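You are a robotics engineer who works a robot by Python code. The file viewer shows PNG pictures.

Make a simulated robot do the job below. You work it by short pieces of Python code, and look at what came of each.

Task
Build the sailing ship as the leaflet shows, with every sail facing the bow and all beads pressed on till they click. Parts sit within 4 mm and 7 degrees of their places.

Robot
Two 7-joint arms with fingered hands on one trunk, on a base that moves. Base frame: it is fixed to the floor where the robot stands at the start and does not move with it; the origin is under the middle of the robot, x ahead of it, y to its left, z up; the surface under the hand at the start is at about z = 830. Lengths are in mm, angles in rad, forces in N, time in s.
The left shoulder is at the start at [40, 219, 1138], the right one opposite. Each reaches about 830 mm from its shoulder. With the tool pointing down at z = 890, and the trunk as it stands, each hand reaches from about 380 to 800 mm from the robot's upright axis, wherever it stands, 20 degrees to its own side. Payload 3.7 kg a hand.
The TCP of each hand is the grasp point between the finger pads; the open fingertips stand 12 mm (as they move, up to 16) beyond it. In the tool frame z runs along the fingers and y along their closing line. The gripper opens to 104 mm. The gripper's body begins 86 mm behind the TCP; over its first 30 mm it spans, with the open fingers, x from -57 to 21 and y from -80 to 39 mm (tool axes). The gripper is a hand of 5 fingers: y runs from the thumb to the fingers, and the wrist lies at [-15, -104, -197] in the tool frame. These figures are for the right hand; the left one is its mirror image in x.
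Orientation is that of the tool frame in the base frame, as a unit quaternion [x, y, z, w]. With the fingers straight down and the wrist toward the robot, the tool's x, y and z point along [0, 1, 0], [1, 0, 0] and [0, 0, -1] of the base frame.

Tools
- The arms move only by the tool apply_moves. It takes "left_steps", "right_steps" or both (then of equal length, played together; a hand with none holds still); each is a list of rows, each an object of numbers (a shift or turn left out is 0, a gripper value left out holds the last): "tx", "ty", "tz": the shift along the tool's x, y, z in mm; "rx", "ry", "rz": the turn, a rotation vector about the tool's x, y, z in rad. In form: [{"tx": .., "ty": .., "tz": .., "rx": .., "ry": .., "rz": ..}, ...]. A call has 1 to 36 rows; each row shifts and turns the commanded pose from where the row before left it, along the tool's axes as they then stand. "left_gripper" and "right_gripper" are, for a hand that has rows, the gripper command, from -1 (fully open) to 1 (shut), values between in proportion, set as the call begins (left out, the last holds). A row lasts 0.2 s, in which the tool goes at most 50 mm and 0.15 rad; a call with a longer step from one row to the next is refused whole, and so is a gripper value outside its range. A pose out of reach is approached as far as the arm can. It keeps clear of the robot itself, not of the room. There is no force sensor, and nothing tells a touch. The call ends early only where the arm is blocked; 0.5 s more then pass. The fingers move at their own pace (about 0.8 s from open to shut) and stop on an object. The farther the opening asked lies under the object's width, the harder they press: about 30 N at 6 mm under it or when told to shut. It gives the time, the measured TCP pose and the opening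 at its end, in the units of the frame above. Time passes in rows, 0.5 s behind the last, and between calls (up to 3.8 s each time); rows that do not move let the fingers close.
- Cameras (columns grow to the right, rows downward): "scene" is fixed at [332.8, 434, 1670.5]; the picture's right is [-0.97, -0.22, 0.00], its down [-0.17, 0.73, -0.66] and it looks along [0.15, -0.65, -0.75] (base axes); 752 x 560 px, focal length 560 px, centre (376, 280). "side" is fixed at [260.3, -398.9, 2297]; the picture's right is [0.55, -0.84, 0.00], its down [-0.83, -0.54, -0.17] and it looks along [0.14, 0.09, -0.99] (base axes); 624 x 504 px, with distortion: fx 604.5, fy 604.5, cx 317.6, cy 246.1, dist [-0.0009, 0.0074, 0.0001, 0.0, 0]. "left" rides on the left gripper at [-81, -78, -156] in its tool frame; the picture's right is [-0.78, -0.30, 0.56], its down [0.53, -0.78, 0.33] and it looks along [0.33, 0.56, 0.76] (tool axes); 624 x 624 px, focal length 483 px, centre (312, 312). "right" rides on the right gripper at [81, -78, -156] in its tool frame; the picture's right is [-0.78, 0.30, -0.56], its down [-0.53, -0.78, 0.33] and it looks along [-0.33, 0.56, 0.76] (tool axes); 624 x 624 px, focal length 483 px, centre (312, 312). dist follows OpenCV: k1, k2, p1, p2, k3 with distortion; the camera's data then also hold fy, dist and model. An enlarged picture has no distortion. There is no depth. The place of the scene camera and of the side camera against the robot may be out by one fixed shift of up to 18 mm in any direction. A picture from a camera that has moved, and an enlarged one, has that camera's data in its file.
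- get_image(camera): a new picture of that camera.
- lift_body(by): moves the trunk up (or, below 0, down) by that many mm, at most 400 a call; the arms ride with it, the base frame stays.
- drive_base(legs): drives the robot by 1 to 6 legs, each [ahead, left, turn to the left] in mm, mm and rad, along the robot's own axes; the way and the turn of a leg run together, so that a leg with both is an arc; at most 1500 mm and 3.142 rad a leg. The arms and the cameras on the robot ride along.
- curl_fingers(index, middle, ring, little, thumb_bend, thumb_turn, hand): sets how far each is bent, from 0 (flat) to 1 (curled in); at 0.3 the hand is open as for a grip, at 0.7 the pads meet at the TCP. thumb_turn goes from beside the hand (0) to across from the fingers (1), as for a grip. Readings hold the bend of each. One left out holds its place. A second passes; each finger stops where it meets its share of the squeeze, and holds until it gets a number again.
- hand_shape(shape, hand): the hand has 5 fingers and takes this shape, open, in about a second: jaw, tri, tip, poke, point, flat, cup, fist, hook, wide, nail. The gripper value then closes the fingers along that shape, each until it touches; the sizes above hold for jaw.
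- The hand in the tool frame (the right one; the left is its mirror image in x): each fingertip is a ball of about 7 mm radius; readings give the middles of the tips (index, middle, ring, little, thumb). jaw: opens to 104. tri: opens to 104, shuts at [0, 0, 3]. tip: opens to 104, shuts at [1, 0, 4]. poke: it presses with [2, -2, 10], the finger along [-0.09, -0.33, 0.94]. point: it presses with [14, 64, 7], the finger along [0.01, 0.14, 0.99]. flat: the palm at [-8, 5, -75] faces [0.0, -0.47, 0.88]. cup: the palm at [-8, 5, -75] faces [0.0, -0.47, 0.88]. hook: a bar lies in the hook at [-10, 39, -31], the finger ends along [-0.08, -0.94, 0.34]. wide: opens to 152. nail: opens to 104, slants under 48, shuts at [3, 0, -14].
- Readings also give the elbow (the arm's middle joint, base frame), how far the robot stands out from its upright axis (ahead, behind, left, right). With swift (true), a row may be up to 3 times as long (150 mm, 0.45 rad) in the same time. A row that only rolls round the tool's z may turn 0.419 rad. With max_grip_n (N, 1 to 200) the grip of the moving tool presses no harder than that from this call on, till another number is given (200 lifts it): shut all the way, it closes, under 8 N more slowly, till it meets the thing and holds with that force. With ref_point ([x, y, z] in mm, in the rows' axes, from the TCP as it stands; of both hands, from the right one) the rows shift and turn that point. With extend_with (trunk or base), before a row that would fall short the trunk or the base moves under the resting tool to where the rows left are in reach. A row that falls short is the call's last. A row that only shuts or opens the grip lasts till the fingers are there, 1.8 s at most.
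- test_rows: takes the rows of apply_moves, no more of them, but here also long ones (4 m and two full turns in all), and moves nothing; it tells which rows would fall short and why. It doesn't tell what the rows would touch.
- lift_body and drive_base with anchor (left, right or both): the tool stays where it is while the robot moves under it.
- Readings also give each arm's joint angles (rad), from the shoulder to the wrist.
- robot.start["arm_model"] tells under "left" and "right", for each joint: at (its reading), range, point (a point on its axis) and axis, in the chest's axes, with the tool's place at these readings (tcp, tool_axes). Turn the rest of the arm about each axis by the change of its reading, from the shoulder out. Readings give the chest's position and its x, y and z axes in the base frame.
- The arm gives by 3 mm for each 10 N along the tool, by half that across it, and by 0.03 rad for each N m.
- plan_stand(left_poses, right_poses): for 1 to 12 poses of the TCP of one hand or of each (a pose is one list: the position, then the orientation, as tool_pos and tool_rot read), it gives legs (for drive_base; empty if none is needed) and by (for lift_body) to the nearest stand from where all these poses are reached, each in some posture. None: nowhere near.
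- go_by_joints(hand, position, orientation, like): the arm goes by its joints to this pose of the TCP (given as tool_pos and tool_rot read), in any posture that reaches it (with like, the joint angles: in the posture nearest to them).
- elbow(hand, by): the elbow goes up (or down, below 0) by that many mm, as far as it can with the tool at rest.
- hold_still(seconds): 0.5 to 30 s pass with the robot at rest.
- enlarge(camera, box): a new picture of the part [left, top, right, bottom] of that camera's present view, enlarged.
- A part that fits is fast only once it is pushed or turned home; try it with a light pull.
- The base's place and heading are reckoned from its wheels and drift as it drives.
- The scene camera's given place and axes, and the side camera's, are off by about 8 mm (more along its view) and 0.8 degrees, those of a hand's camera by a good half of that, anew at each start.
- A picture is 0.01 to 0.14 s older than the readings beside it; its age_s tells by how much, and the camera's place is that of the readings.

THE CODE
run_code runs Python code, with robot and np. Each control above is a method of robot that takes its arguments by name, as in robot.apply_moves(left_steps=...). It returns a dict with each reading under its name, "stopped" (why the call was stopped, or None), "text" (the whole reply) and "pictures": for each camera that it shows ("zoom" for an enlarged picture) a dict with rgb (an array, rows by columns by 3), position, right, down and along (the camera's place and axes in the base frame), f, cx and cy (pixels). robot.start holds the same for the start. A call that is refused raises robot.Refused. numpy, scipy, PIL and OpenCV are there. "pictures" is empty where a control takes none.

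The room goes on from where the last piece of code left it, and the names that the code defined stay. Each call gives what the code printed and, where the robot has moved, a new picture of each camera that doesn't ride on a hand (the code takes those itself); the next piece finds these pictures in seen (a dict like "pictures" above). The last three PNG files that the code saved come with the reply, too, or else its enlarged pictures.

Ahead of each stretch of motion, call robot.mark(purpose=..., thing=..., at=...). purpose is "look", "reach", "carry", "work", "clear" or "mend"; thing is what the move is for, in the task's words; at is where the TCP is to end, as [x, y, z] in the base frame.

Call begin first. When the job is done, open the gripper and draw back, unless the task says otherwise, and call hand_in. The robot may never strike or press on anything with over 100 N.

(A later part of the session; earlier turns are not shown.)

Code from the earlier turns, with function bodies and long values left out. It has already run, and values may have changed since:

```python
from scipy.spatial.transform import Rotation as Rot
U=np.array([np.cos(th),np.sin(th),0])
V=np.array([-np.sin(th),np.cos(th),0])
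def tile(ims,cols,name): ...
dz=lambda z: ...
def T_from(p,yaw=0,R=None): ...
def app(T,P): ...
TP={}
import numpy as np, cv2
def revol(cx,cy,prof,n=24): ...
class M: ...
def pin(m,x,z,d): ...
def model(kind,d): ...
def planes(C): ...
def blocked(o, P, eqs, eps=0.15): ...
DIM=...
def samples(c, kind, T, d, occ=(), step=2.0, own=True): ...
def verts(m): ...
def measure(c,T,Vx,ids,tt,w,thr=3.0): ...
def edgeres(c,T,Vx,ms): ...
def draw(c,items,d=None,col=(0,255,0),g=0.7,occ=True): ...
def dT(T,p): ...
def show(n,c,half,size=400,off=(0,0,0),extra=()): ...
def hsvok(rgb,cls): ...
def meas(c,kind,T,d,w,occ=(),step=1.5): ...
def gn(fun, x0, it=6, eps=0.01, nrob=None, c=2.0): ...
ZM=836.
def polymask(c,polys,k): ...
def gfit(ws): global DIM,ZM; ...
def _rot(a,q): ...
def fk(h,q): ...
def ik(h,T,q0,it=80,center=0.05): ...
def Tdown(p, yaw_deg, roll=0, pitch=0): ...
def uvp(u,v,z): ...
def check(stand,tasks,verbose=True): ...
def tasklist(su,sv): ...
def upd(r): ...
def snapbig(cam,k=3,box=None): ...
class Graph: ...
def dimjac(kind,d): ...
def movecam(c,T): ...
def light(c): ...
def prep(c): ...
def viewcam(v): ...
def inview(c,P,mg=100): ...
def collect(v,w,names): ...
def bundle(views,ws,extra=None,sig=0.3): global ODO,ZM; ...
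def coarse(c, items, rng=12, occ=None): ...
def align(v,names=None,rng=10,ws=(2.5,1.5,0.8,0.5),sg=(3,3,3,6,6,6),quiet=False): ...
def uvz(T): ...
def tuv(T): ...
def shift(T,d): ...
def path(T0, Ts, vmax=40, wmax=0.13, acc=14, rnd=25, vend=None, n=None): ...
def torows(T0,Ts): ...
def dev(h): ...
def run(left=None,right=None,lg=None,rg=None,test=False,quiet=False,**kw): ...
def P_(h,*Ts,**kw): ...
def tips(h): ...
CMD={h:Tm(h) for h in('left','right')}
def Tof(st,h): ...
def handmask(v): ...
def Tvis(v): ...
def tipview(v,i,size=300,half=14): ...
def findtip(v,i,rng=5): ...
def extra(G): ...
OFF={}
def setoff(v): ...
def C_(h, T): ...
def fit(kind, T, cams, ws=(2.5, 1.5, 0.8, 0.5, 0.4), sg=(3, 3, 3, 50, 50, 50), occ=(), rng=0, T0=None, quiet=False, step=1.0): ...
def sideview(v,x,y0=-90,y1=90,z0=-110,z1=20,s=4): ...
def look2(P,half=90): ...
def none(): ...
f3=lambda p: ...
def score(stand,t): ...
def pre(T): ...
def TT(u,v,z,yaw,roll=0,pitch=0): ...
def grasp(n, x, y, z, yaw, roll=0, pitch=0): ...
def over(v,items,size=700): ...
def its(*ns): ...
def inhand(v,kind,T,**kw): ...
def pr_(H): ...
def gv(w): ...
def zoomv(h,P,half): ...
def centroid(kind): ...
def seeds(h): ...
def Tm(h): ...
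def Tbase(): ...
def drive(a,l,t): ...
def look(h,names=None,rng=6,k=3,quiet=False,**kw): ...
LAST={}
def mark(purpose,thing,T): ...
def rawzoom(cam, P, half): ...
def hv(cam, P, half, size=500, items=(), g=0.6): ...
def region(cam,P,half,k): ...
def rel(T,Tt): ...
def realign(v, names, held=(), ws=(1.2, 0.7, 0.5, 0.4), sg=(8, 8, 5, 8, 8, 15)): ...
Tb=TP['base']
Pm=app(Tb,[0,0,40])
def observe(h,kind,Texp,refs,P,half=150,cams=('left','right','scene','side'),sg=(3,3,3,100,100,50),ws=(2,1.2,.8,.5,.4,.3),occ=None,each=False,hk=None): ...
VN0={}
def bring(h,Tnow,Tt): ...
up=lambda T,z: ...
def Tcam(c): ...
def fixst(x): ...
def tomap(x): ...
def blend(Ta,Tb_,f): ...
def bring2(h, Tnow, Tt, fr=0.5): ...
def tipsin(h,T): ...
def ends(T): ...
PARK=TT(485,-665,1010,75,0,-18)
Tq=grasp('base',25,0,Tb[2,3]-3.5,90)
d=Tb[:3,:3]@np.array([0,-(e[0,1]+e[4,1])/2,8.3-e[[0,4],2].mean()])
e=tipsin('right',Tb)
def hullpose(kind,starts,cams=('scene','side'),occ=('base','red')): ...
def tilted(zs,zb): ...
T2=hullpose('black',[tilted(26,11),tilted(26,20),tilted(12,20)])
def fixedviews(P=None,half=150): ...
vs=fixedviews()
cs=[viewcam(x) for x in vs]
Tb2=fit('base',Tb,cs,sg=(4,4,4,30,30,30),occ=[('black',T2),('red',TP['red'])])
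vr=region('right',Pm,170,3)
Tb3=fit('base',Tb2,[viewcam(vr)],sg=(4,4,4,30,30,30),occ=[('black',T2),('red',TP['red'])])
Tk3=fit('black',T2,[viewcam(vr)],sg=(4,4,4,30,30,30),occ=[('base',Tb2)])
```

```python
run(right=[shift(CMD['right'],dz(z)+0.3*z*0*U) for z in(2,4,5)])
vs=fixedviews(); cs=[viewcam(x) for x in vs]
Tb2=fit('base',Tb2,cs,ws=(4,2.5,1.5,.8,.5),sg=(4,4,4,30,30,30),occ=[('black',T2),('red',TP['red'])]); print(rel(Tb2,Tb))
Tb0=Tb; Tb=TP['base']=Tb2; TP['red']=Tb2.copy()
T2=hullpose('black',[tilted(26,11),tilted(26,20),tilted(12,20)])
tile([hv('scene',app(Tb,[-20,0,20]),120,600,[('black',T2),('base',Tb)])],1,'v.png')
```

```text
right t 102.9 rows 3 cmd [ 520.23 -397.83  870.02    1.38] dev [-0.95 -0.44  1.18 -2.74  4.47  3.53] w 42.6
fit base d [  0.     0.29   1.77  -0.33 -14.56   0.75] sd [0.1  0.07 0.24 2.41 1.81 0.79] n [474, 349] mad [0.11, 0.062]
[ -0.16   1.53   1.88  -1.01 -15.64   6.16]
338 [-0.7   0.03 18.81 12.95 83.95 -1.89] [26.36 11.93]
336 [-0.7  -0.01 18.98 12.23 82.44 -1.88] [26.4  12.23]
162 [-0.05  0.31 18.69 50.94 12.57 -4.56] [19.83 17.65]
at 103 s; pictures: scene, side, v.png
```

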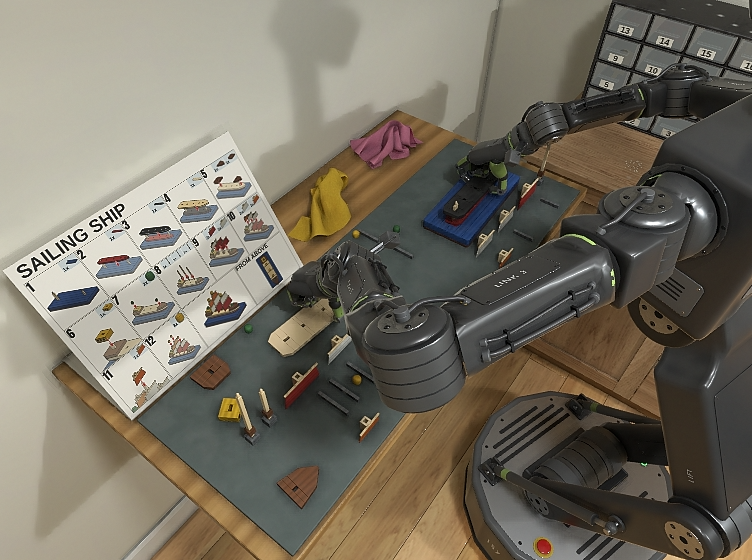

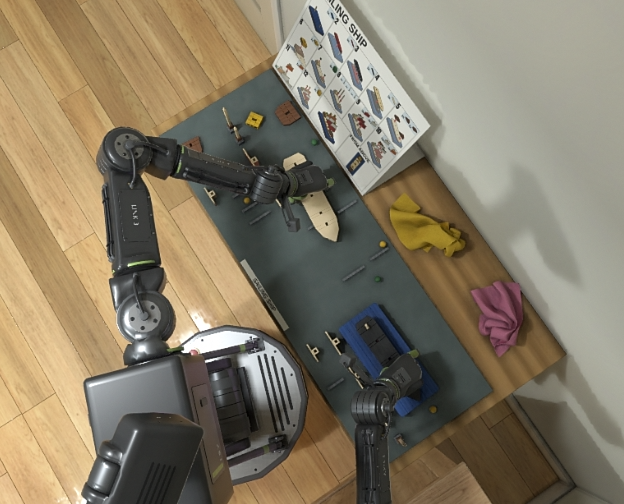

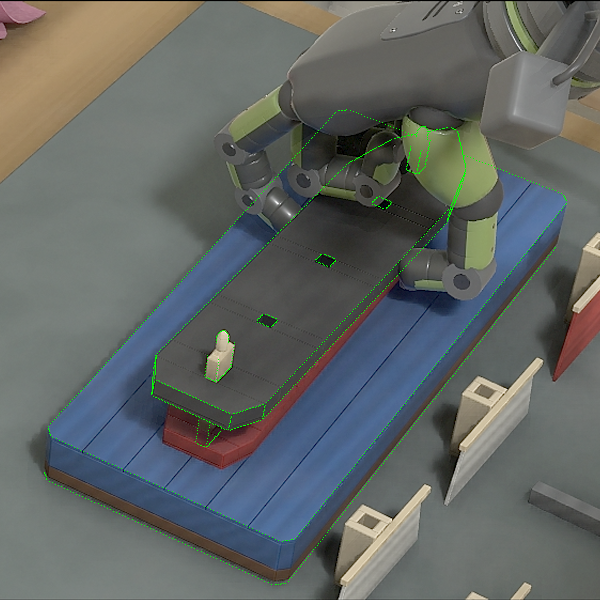

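```python
TP['black']=T2
Th_=Tdown(app(Tb,[-68,0,5.5]),tuv(grasp('base',0,0,0,-90))[3]-23.5); print(tuv(Th_))
pl=P_('left',shift(CMD['left'],dz(85)),C_('left',TT(570,-70,965,-70)),C_('left',TT(535,-220,965,-140)),C_('left',shift(Th_,dz(75))),C_('left',shift(Th_,dz(30))),wmax=0.145,vend=8)
print(len(pl)); run(pl+[C_('left',shift(Th_,dz(-10)))],test=True); none()
```

```text
[ 519.06 -304.21  867.45 -177.92]
28
every row is in reach
left fingertips at the last pose, as now bent (base frame): [[319.0, -472.0, 860.0], [356.0, -496.0, 904.0], [353.0, -512.0, 913.0], [349.0, -522.0, 920.0], [392.0, -501.0, 862.0]]
at 103 s; pictures: scene, side, n.png
```

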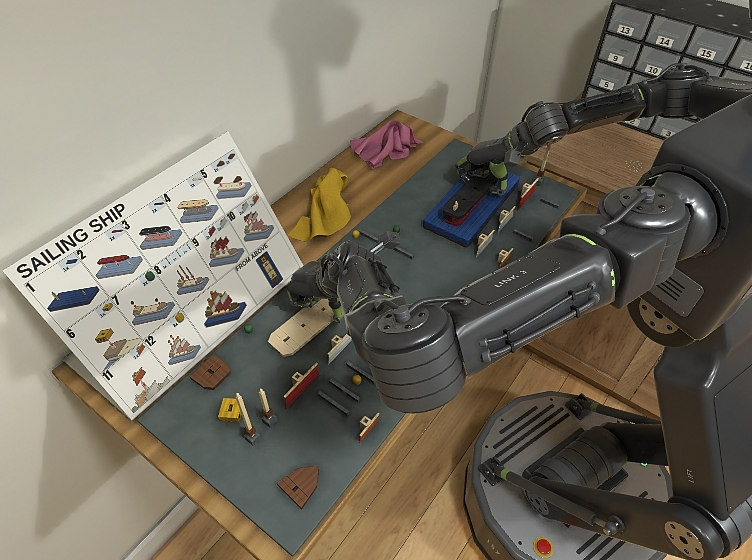

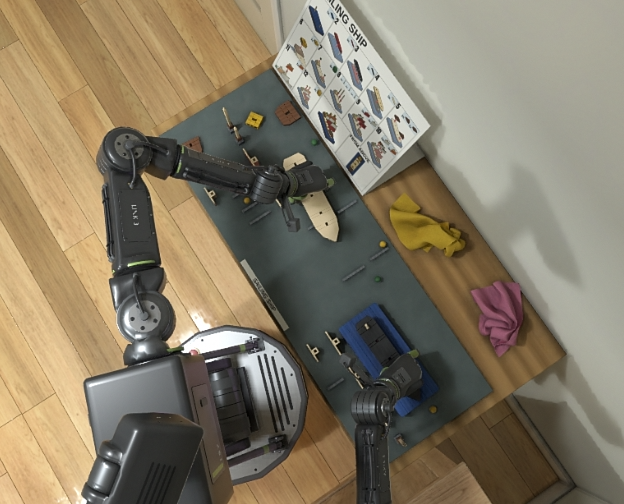

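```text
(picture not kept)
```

```python
mark('mend','blue base plate',Th_)
pl=P_('left',shift(CMD['left'],dz(85)),C_('left',TT(585,-70,960,-70)),C_('left',TT(575,-220,955,-140)),C_('left',shift(Th_,dz(80)+45*U)),C_('left',shift(Th_,dz(45)+30*U)),C_('left',shift(Th_,dz(38))),wmax=0.145,vend=8,rnd=12)
run(pl)
_,vs=observe('left',None,None,['base','black','sW1','sO2','sW2'],app(Tb,[-60,0,20]),170,cams=('left',)); e=tipsin('left',Tb); print(e[[0,1,4]])
tile([hv('side',app(Tb,[-20,0,90]),130,600)],1,'v.png')
```

```text
left t 109.6 rows 28 cmd [ 522.68 -306.14  902.64 -178.52] dev [-1.46  2.71  1.56 -1.52  2.58  7.21] w 62.2
  left vn [  1.69   3.5    3.73  14.16  -6.71 -14.82] n 377 mad 0.112
[[-66.85 -36.96  41.42]
 [-56.69   6.58  84.92]
 [-67.2   41.25  42.38]]
at 110 s; pictures: scene, side, v.png
```

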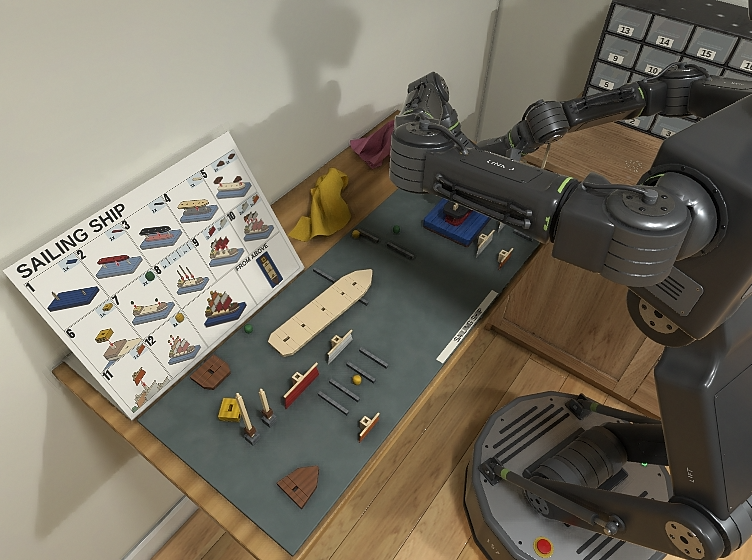

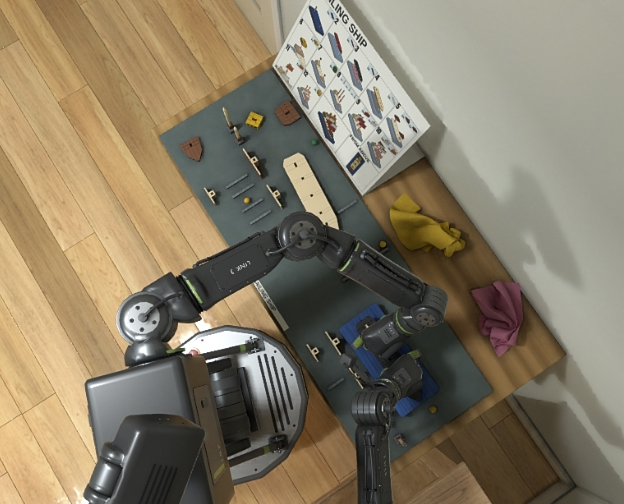

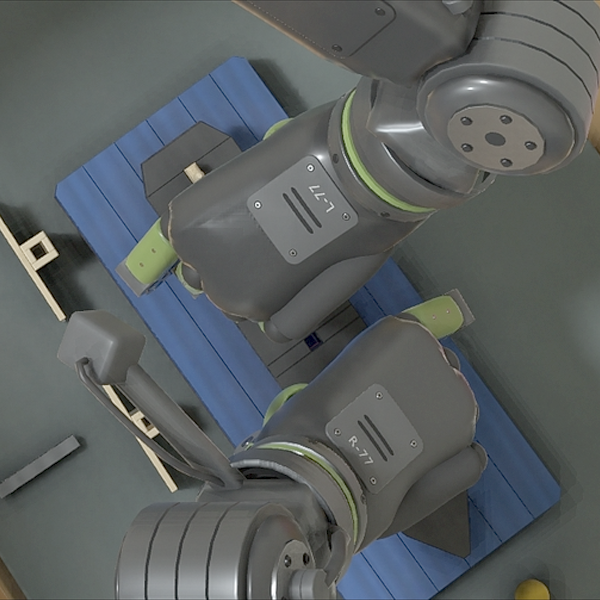

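```python
v=look('left',names=['sW1','sO2','sW2','base','black'],rng=8,sg=(5,5,5,5,5,8)); e=tipsin('left',Tb); print(e[[0,1,4]])
dy=-(e[0,1]+e[4,1])/2; hz=e[[0,4],2].mean()-9
if abs(dy)<5 and 28<hz<40:
    d=Tb0[:3,:3]@np.array([0,dy,0])
    pl=P_('left',shift(CMD['left'],d+dz(-8)),shift(CMD['left'],d+dz(-hz-9)),vmax=9,acc=6,vend=2.5,rnd=4)
    run(left=pl)
    mark('mend','black hull',shift(CMD['right'],dz(3)))
    run(right=[CMD['right']],rg=gv(38),max_grip_n=25)
    vs=fixedviews(); cs=[viewcam(x) for x in vs]
    Tb2=fit('base',Tb,cs,ws=(4,2.5,1.5,.8,.5),sg=(4,4,4,30,30,30),occ=[('black',T2),('red',TP['red'])]); print(rel(Tb2,Tb0))
tile([hv('right',app(Tb,[-20,0,20]),110,600),hv('left',app(Tb,[-90,0,25]),45,600,its('black'))],2,'v.png')
```

```text
left vn [  2.61  -1.58  -1.38 -10.14 -11.18   4.81] n 692 mad 0.145 ['sW1', 'sO2', 'sW2', 'base', 'black']
left vis [ 523.9  -302.7   905.25 -177.73] cmd [ 522.68 -306.14  902.64 -178.52]
[[-68.52 -34.2   45.6 ]
 [-59.3    8.32  90.3 ]
 [-68.87  43.96  48.36]]
left t 111.4 rows 8 cmd [ 517.8  -306.29  855.66 -178.52] dev [ -3.91   1.42  14.24 -15.14  18.39   4.34] w 62.5
right t 112.1 rows 1 cmd [ 520.23 -397.83  870.02    1.38] dev [-1.95 -1.42  2.88 -1.67  6.16  3.53] w 42.9
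fit base d [ 0.93  0.15 -1.62  0.29 13.33 -1.25] sd [0.1  0.08 0.43 2.52 3.13 0.74] n [195, 345] mad [0.074, 0.041]
[ 0.8   1.68  0.28 -0.75 -2.32  4.91]
at 112 s; pictures: scene, side, v.png
```

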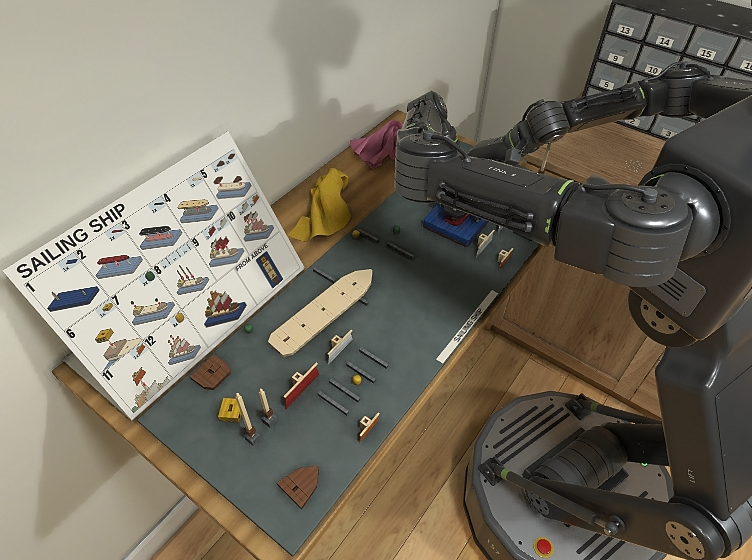

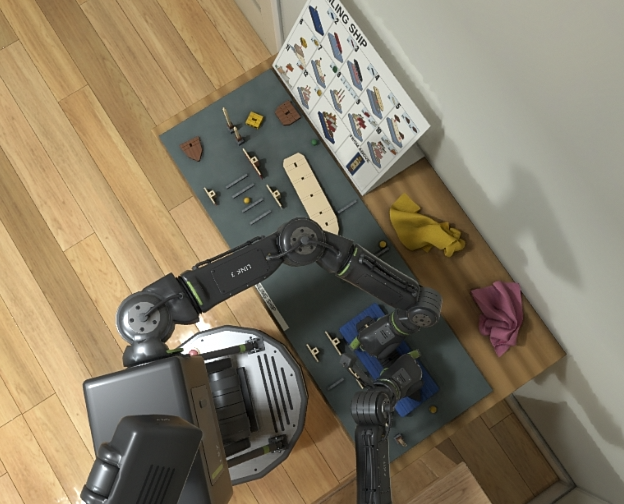

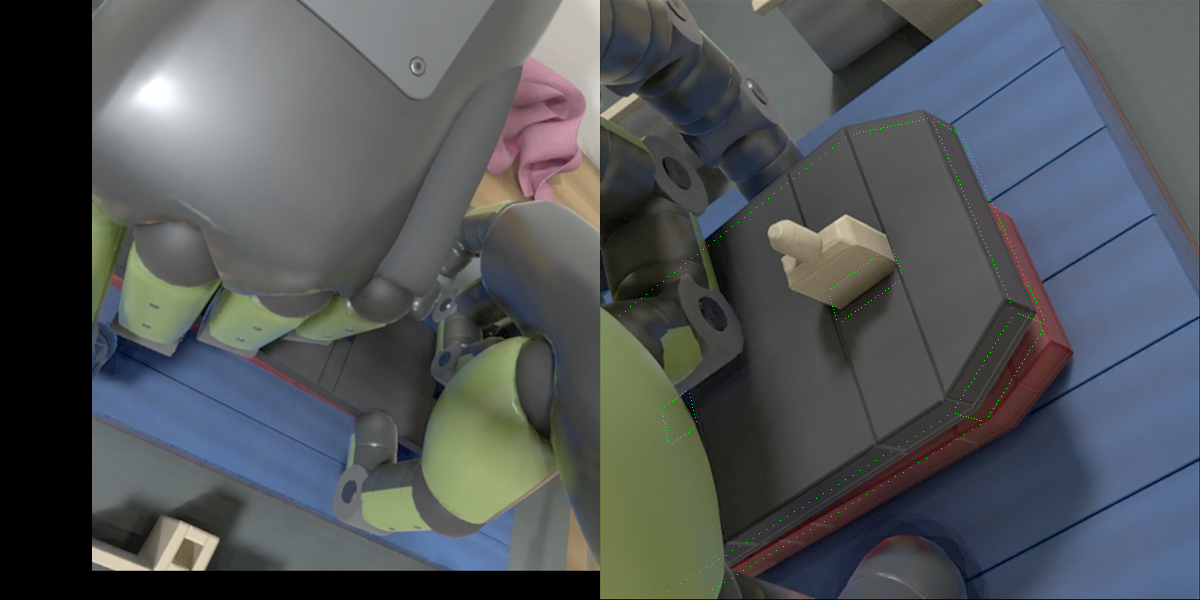

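```python
Tb=Tb2; Tb=T_from([Tb[0,3],Tb[1,3],ZM+24],np.arctan2(Tb[1,0],Tb[0,0])); TP['base']=Tb; TP['red']=Tb.copy()
Tk=TP.pop('black')
v=handmask(tomap(snapbig('left'))); v['TP']=dict(TP); v['vn']=np.zeros(6)
s,z=coarse(viewcam(v),its('base','red'),6,[('black',tilted(26,14))]); v['vn'][:2]=-s
realign(v,['base','red','sW1','sO2'],[('black',tilted(26,14))],ws=(3,2,1.2,.7,.5,.4)); setoff(v); LAST['left']=v; print(tuv(Tvis(v)),tipsin('left',Tb)[[0,1,4]])
for T0 in(tilted(26,11),tilted(26,18),tilted(20,20)):
    T2=fit('black',T0,[viewcam(v)],ws=(4,3,2,1.2,.8,.5),sg=(1,1,10,40,100,10),occ=its('base','red')); print(rel(T2,Tb),ends(T2)[:,2])
tile([over(v,[('black',T2)]+its('base','red'),700)],1,'v.png')
```

```text
left vn [ 0.62  2.54 -1.25 -1.75 -1.98  1.04] n 620 mad 0.055
[ 518.36 -304.47  869.38 -178.19] [[-68.88 -39.91  11.28]
 [-59.88   4.2   56.9 ]
 [-68.74  38.3   12.2 ]]
fit black d [-0.12  0.04 -1.45  7.65  2.1   4.04] sd [0.22 0.56 1.04 7.12 7.02 3.31] n [200] mad [0.042]
[-0.24  0.04 16.72  7.82 89.31  3.7 ] [24.75  9.41]
fit black d [ 0.31 -0.65  0.06  7.93 -8.53 -3.83] sd [0.22 0.61 1.21 8.15 8.29 3.64] n [175] mad [0.124]
[ 0.31 -0.65 21.86  7.84 37.99 -4.01] [25.28 18.75]
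fit black d [  -0.08    1.72   12.16 -173.87  -87.64   12.89] sd [ 0.26  0.65  1.4  12.59  9.54  2.99] n [96] mad [0.169]
[  -0.08    1.72   32.16 -173.87  -87.64   12.89] [24.42 39.21]
at 112 s; pictures: v.png
```

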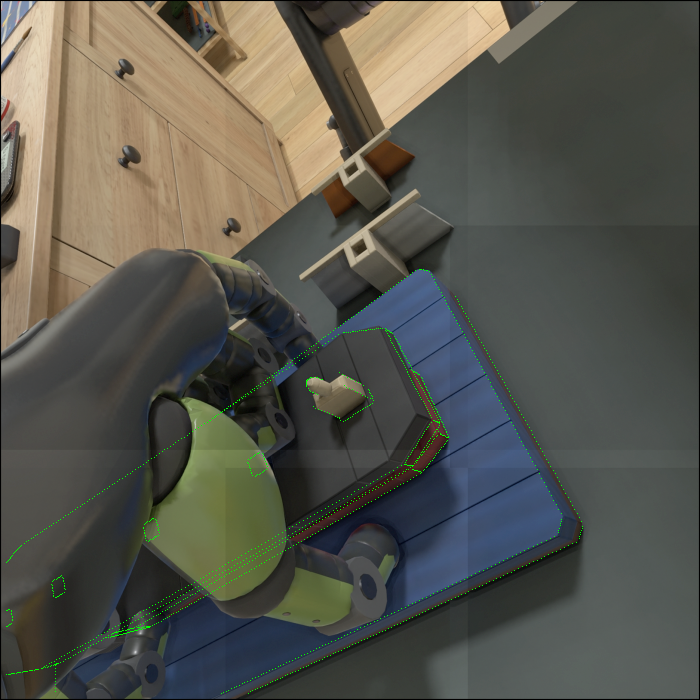

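```python
vs=fixedviews(); vr=region('right',Pm,170,3); vr['vn']=LAST['right']['vn'].copy(); vr['TP'].pop('black',None)
cs=[viewcam(x) for x in vs]+[viewcam(v)]
for T0 in(tilted(26,11),tilted(28,18),tilted(30,25)):
    T2=fit('black',T0,cs,ws=(3,2,1.2,.8,.5),sg=(.5,.5,10,20,100,3),occ=its('base','red')); print(rel(T2,Tb),ends(T2)[:,2])
Tr=tilted(26,11.1)
tile([hv('scene',app(Tb,[-100,0,20]),35,500,[('black',Tr)],g=.5),hv('side',app(Tb,[100,0,15]),35,500,[('black',Tr)],g=.5),hv('right',app(Tb,[20,-24,18]),30,500,g=.45),hv('left',app(Tb,[-90,0,30]),35,500,[('black',Tr)],g=.5)],4,'v.png')
```

```text
fit black d [-0.52  0.23 -1.04  2.28  6.51 -1.2 ] sd [0.06 0.07 0.22 4.78 2.27 0.73] n [222, 332, 196] mad [0.117, 0.218, 0.05]
[-0.6   0.23 17.16  2.23 93.72 -1.3 ] [25.59  9.49]
fit black d [-0.17  0.17 -0.86 15.62 -7.81 -1.57] sd [0.06 0.09 0.17 5.47 1.59 0.85] n [262, 312, 167] mad [0.185, 0.329, 0.14]
[-0.22  0.17 21.92 15.57 50.33 -2.02] [26.45 17.79]
fit black d [-0.    0.35 -2.99  8.51 -2.61  0.89] sd [0.06 0.08 0.17 6.11 1.65 0.75] n [262, 259, 173] mad [0.259, 0.157, 0.131]
[-0.09  0.35 24.4   8.52 26.46  0.76] [26.78 22.23]
at 112 s; pictures: v.png
```

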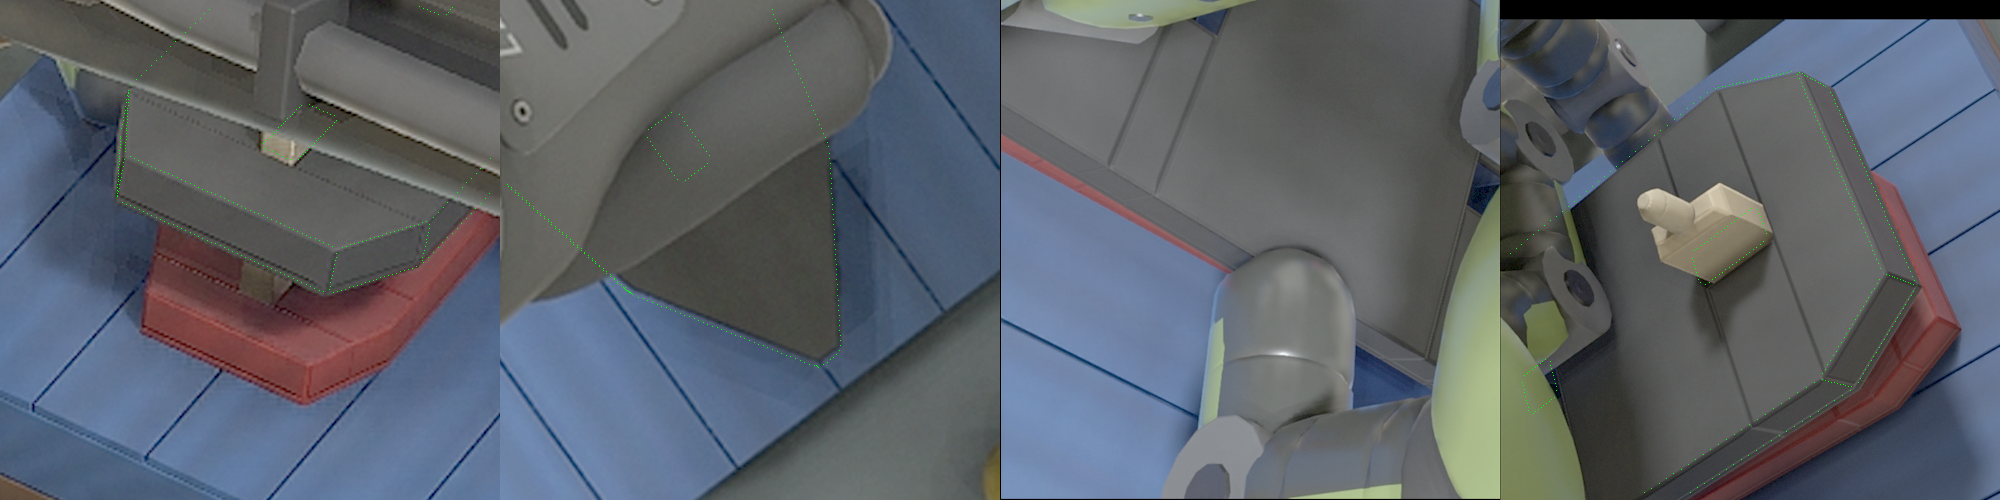

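```python
TP['black']=Tr
Tc=CMD['right'].copy(); d=Tb[:3,:3]@np.array([0,1.0,0])
run(right=[Tc]*2+[shift(Tc,d+dz(-z)) for z in(5,10,14,16.5)],rg=gv(52),max_grip_n=30)
run(right=[CMD['right']],rg=gv(40.5)); print(tips('right')[[0,4]])
a=hv('right',app(Tb,[20,-24,12]),30,500,g=.45)
run(right=[shift(CMD['right'],dz(z)) for z in(3,5,7,9)]); print(tips('right')[[0,4]])
tile([a,hv('right',app(Tb,[20,-24,12]),30,500,g=.45),hv('scene',app(Tb,[-100,0,20]),35,500,[('black',Tr)],g=.5),hv('left',app(Tb,[-90,0,30]),35,500,[('black',Tr)],g=.5)],4,'v.png')
```

```text
right t 114.4 rows 6 cmd [ 521.23 -397.8   853.52    1.38] dev [ 0.58 -0.03  7.78 -2.46 -9.94  6.3 ] w 53.2
right t 115.5 rows 1 cmd [ 521.23 -397.8   853.52    1.38] dev [  1.76  -0.49   6.88  -7.84 -18.38   9.08] w 36.4
[[  2.   23.  -12.6]
 [  1.8 -27.1 -13.5]]
right t 116.8 rows 4 cmd [ 521.23 -397.8   862.52    1.38] dev [-0.27 -1.59 -1.22 -6.91 -9.48  6.3 ] w 35.5
[[  0.5  25.7 -13.3]
 [  1.7 -28.2 -12.1]]
at 117 s; pictures: scene, side, v.png
```

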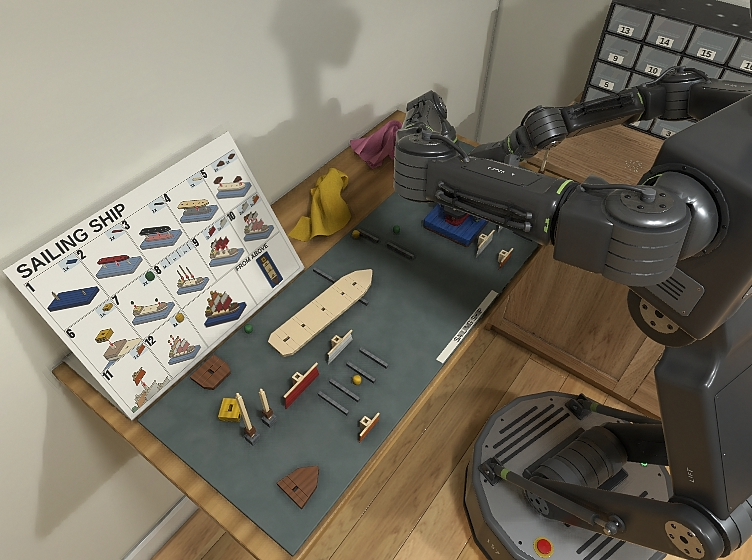

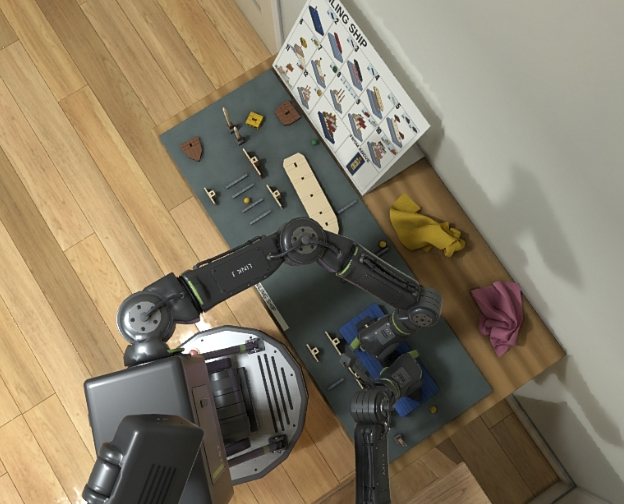

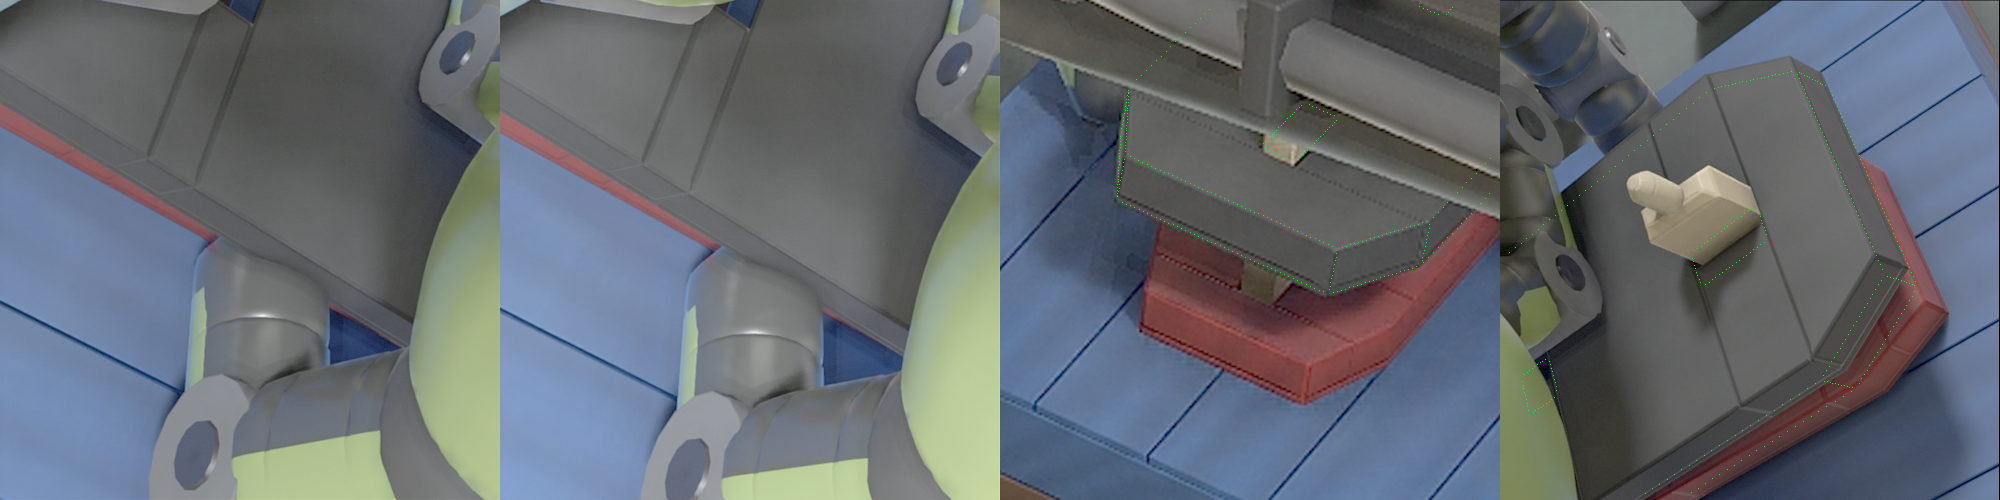

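```python
run(right=[shift(CMD['right'],dz(z)) for z in(2,4)]); print(tips('right')[[0,4]],dev('left'))
tile([hv('right',app(Tb,[20,-24,12]),30,500,g=.45),hv('scene',app(Tb,[-100,0,20]),35,500,[('black',Tr),('base',Tb)],g=.5),hv('side',app(Tb,[100,0,15]),35,500,[('black',Tr),('base',Tb)],g=.5)],3,'v.png')
```

```text
right t 117.7 rows 2 cmd [ 521.23 -397.8   866.52    1.38] dev [-1.74  0.05  0.18 -2.13  1.71  4.65] w 40.3
[[  1.3  28.8 -13.5]
 [  2.4 -30.  -14.7]] [ -2.42   1.74  14.54 -19.12  23.3    4.32]
at 118 s; pictures: scene, side, v.png
```

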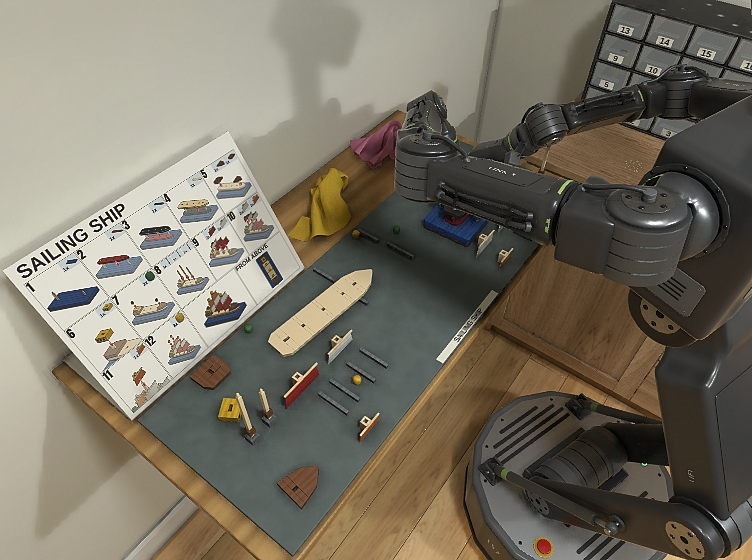

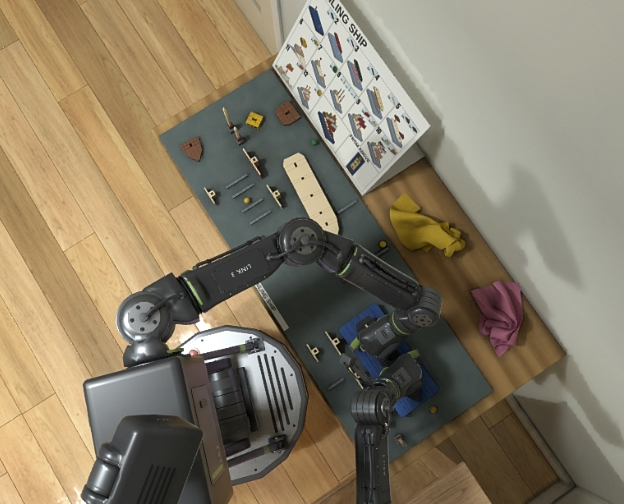

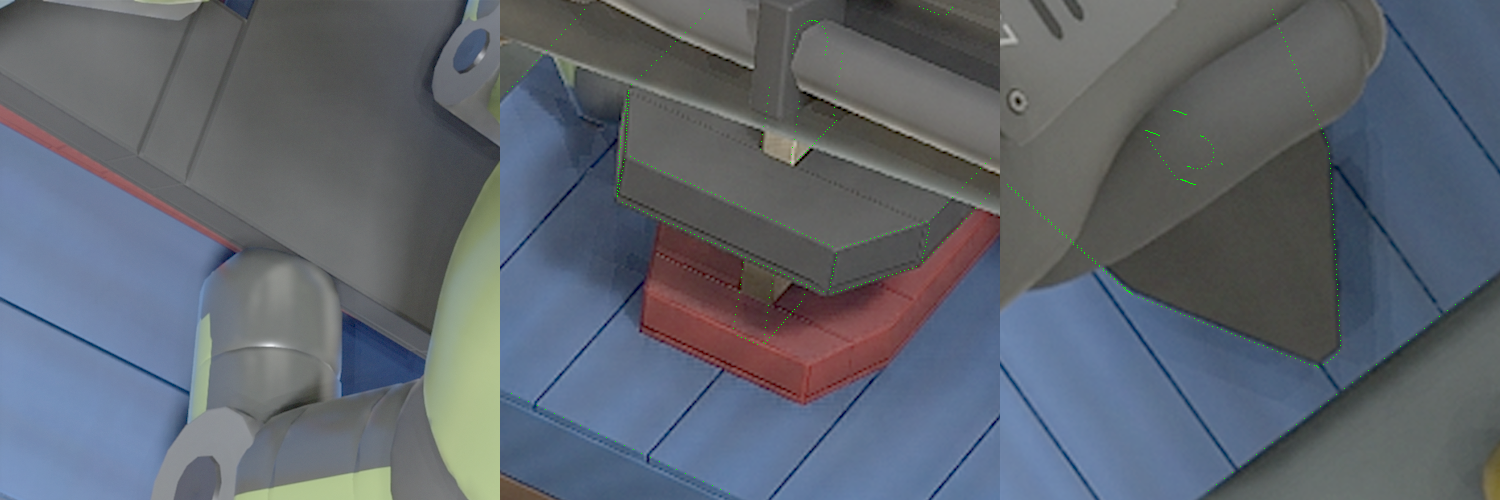

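```python
def bytips(p,yaw,roll=0,pitch=0,c=(-1.3,0,-14.2)):
    T=Tdown([0,0,0],yaw,roll,pitch); T[:3,3]=np.array(p)-T[:3,:3]@np.array(c); return T
yb=np.degrees(np.arctan2(Tb[1,0],Tb[0,0]))
Tq=bytips(app(Tb,[-102,0,35+9+7]),yb-90,25); print(tuv(Tq),Tq[:3,2]@V)
mark('clear','black hull',PARK)
Tc=CMD['right'].copy()
run(right=[Tc],rg=gv(56))
Tl=CMD['left'].copy()
OFF['left']=(shift(OFF['left'][1],np.array(uvp(0.5,2.0,2.0))),OFF['left'][1])
OFF['left'][0][:3,:3]=Rot.from_euler('z',0.45,degrees=True).as_matrix()@OFF['left'][1][:3,:3]
pr=P_('right',shift(Tc,dz(70)-12*V),C_('right',TT(520,-500,1010,25)),C_('right',PARK),wmax=0.145)
pl=P_('left',shift(Tl,dz(52)),vmax=15,acc=8)
run(pl,pr)
mark('mend','black hull',Tq)
run(left=P_('left',C_('left',shift(Tq,dz(8))),C_('left',Tq),vmax=12,wmax=0.1,acc=6,vend=4,rnd=4),lg=gv(17))
_,vs=observe('left',None,None,['base','red','black','sW1','sO2'],app(Tb,[-90,0,20]),170,cams=('left',)); print(tipsin('left',Tb)[[0,1,2,4]])
w=look('right',rng=6,sg=(8,8,5,8,8,15),names=['base','sW1','sW2','sRR','yR','mF','kmF'])
vs=fixedviews(); T2=fit('black',Tr,[viewcam(x) for x in vs+[w]],sg=(1,1,10,40,100,10),occ=its('base','red')); print(rel(T2,Tb),ends(T2)[:,2])
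tile([hv('left',app(Tb,[-95,0,45]),45,500,[('black',T2)],g=.5),hv('right',app(Tb,[-20,0,30]),80,500,[('black',T2)])],2,'v.png')
```

```text
[ 518.38 -278.43  899.97 -178.  ] -0.4223600412209258
right t 119.4 rows 1 cmd [ 521.23 -397.8   866.52    1.38] dev [-0.66 -0.68  1.98 -2.13  1.71  4.65] w 57.3
left t 123.4 rows 14 cmd [ 517.8  -306.29  907.66 -178.52] dev [-1.77  3.    1.94 -2.13  5.34  7.21] w 62.7
right t 123.4 rows 14 cmd [ 483.92 -664.85 1005.09   74.6 ] dev [0.68 0.26 1.61 1.87 1.79 3.71] w 57.3
left t 125.5 rows 8 cmd [ 517.88 -280.43  897.97 -178.45] dev [-2.58  1.91  2.93  3.5   8.67  3.96] w 18.4
  left vn [ 0.32  1.35 -1.29 -4.11  1.52 -0.83] n 915 mad 0.075
[[-104.6   -15.42   49.94]
 [-108.58    5.25   86.12]
 [ -96.32    8.21   98.92]
 [-104.39   17.29   51.21]]
right vn [ 3.18  3.02 -0.51  1.2   1.15 -1.27] n 1222 mad 0.086 ['base', 'sW1', 'sW2', 'sRR', 'yR', 'mF', 'kmF']
right vis [ 486.87 -666.18 1006.79   74.79] cmd [ 483.92 -664.85 1005.09   74.6 ]
fit black d [-0.3   0.13 -0.12  2.08 -1.35 -1.44] sd [0.08 0.05 0.07 3.89 0.77 0.57] n [284, 469, 623] mad [0.177, 0.17, 0.085]
[-0.31  0.13 18.11  2.02 85.28 -1.53] [25.77 11.12]
at 125 s; pictures: scene, side, v.png
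```

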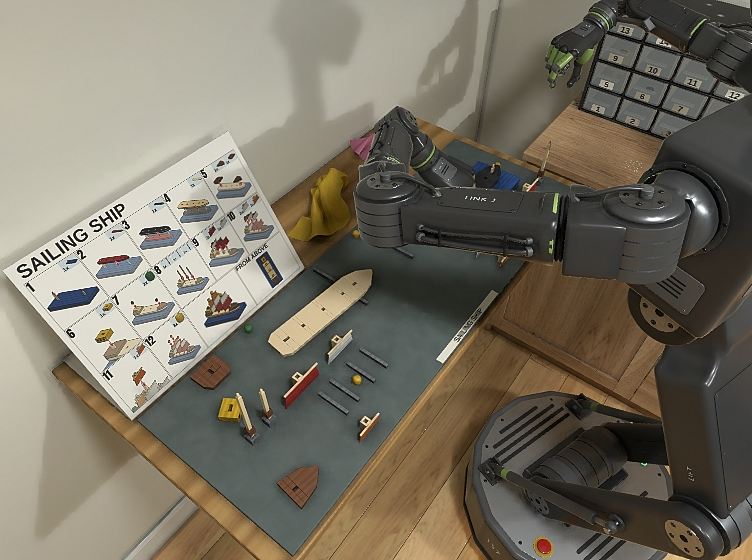

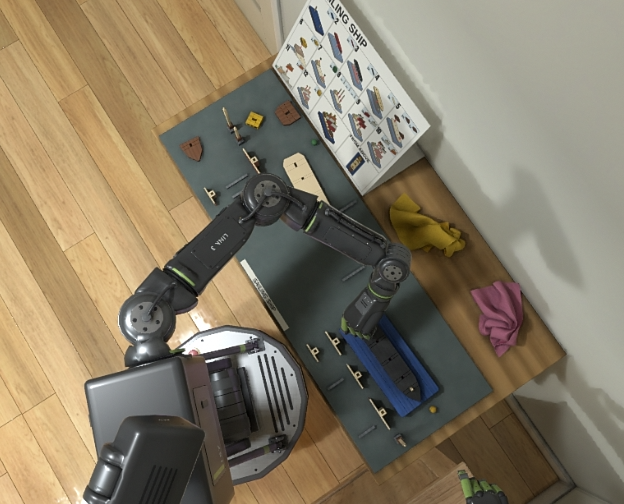

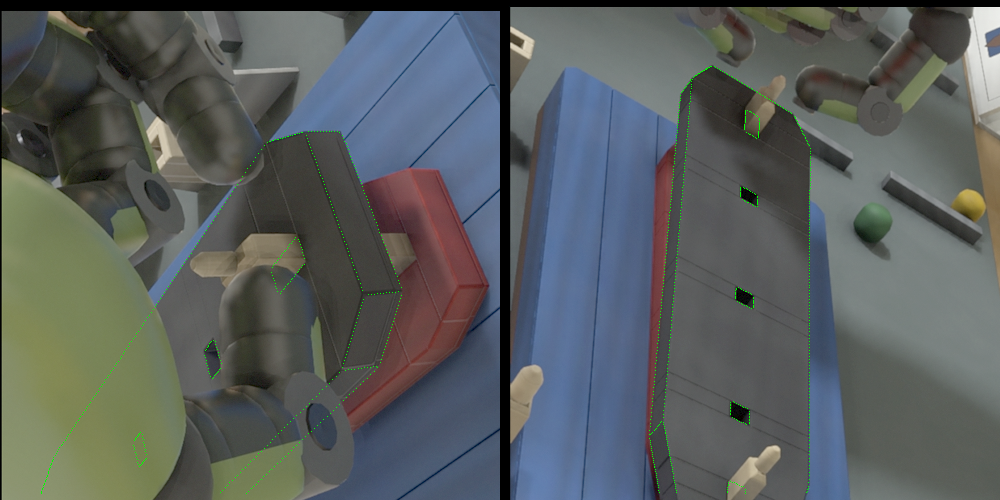

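```python
d=Tb[:3,:3]@np.array([3.3,-0.9,0]); Tl=CMD['left'].copy()
run(left=P_('left',shift(Tl,d+dz(-5)),shift(Tl,d+dz(-7.5-14)),vmax=4,acc=4,vend=3,rnd=2)); print(tips('left')[[0,4]])
def hullnow():
    vr=region('right',Pm,150,5); vr['vn']=LAST['right']['vn'].copy(); vd=region('side',Pm,140,6); vd['vn']=VN0['side']; out=[]
    for T0 in(tilted(26,11),tilted(17,10),tilted(8,8)):
        T=fit('black',T0,[viewcam(vr),viewcam(vd)],ws=(3,2,1.2,.8,.5),sg=(.5,.5,10,20,100,3),occ=its('base','red'),quiet=True); n=len(meas(prep(viewcam(vr)),'black',T,DIM,0.3,its('base','red'))[0]); out.append((n,T)); print(n,ends(T)[:,2])
    return max(out,key=lambda a:a[0])[1]
T2=hullnow()
tile([hv('left',app(Tb,[-95,0,30]),45,500,g=.5),hv('right',app(Tb,[-20,0,30]),80,500,[('black',T2)])],2,'v.png')
```

```text
left t 127.4 rows 7 cmd [ 517.1  -283.76  876.47 -178.45] dev [-2.3   0.88 14.73 -4.95  7.11  5.4 ] w 19.3
[[ -3.2  15.5 -15. ]
 [ -2.  -16.2 -15.2]]
397 [26.59 12.15]
187 [22.6  12.81]
141 [11.46 10.8 ]
at 127 s; pictures: scene, side, v.png
```

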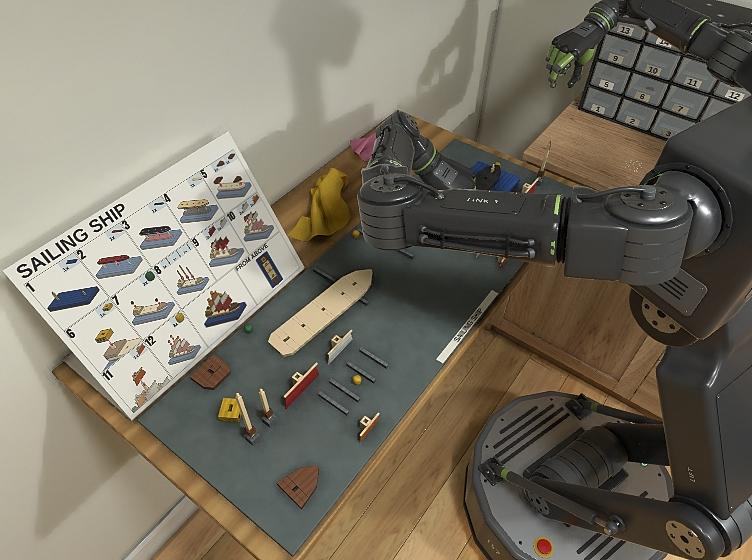

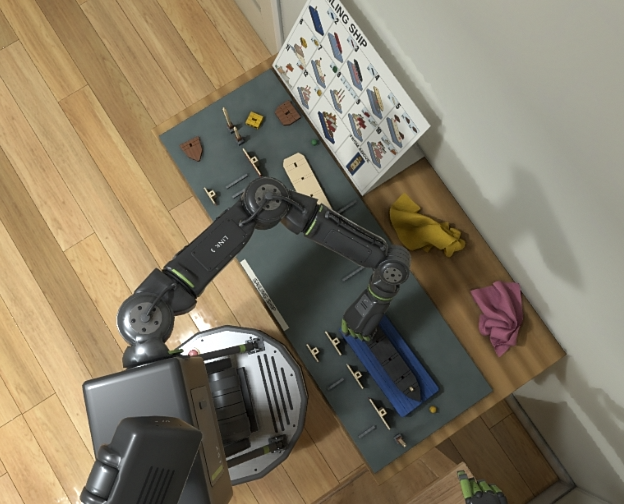

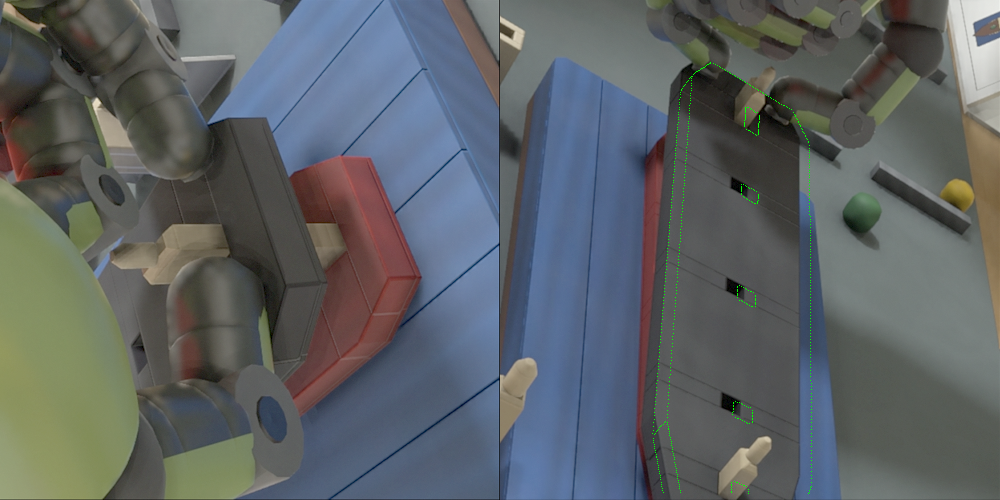

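```python
def close(h,P,half,k=6):
    x=region(h,P,half,k); return x
_,vs=observe('left',None,None,['base','red','sW1','sO2'],app(Tb,[-90,0,20]),170,cams=('left',))
x=close('left',app(Tb,[-95,0,25]),45); x['vn']=vs[0]['vn'].copy(); c=viewcam(x)
Tk=fit('black',T2,[c],ws=(2,1.2,.8,.5,.3),sg=(1,1,3,20,3,3),occ=its('base','red')); Tr_=fit('red',TP['red'],[c],ws=(2,1.2,.8,.5,.3),sg=(1,1,3,20,3,3),occ=[('black',Tk)]+its('base'))
print(app(np.linalg.inv(Tb)@Tk,[-100,0,0]),app(np.linalg.inv(Tb)@Tr_,[-100,0,0]))
_,vs=observe('right',None,None,['base','sW1','sW2','sRR','yR'],Pm,150,cams=('right',))
tile([hv('right',app(Tb,[82,0,26]),20,650,g=.5),hv('side',app(Tb,[82,0,26]),20,650,g=.5),hv('left',app(Tb,[-90,0,30]),24,650,g=.5)],3,'v.png')
```

```text
left vn [ 3.56 -0.19  4.28 -5.67 18.1  -0.4 ] n 342 mad 0.064
fit black d [-0.31 -0.88  0.77  5.53  0.29  1.04] sd [0.64 0.46 0.56 6.35 2.86 2.7 ] n [61] mad [0.044]
fit red d [-0.14  1.12  0.05  7.44 -0.35 -1.06] sd [0.49 0.41 0.55 7.94 2.96 2.85] n [62] mad [0.068]
[-100.13   -0.79   28.25] [-100.14    1.22    0.01]
  right vn [ 3.12  3.65 -0.64  1.29  0.39 -0.74] n 926 mad 0.08
at 127 s; pictures: v.png
```

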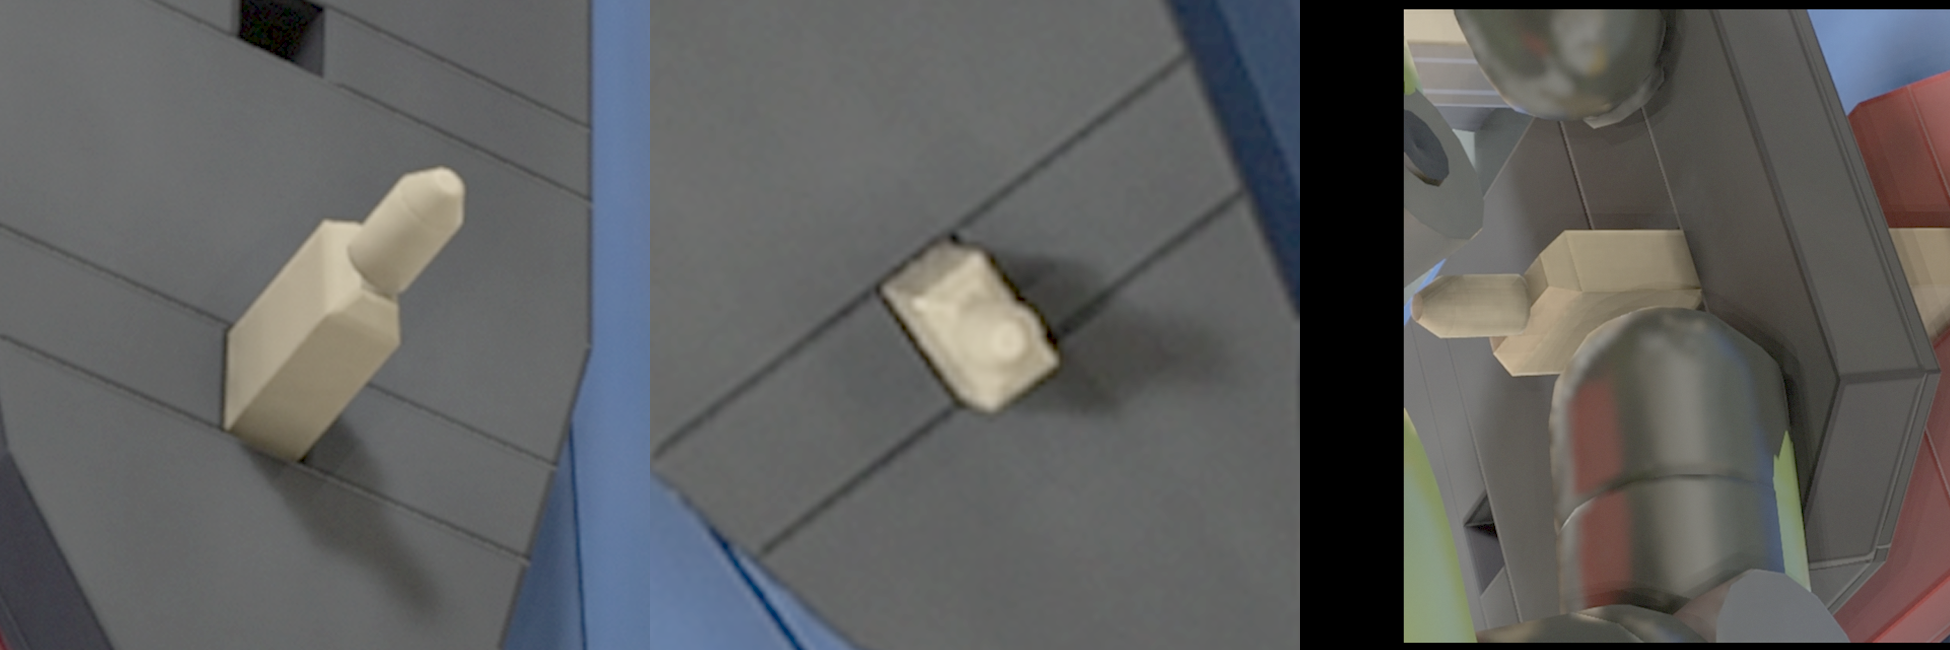

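```python
Tl=CMD['left'].copy()
run(left=[shift(Tl,dz(-z)) for z in(2,4,6,7.5,7.5,7.5,7.5,7.5)]); print(tips('left')[[0,4]])
T2=hullnow()
tile([hv('left',app(Tb,[-95,0,30]),45,500,g=.5),hv('right',app(Tb,[-20,0,30]),80,500)],2,'v.png')
```

```text
left t 129.5 rows 8 cmd [ 517.1  -283.76  868.97 -178.45] dev [-3.05  2.84 23.53 -6.69  7.19  0.83] w 17.3
[[ -2.9  15.2 -14.2]
 [ -2.7 -16.2 -14.6]]
397 [25.68 10.47]
396 [25.69 10.47]
145 [11.21  9.68]
at 129 s; pictures: scene, side, v.png
```

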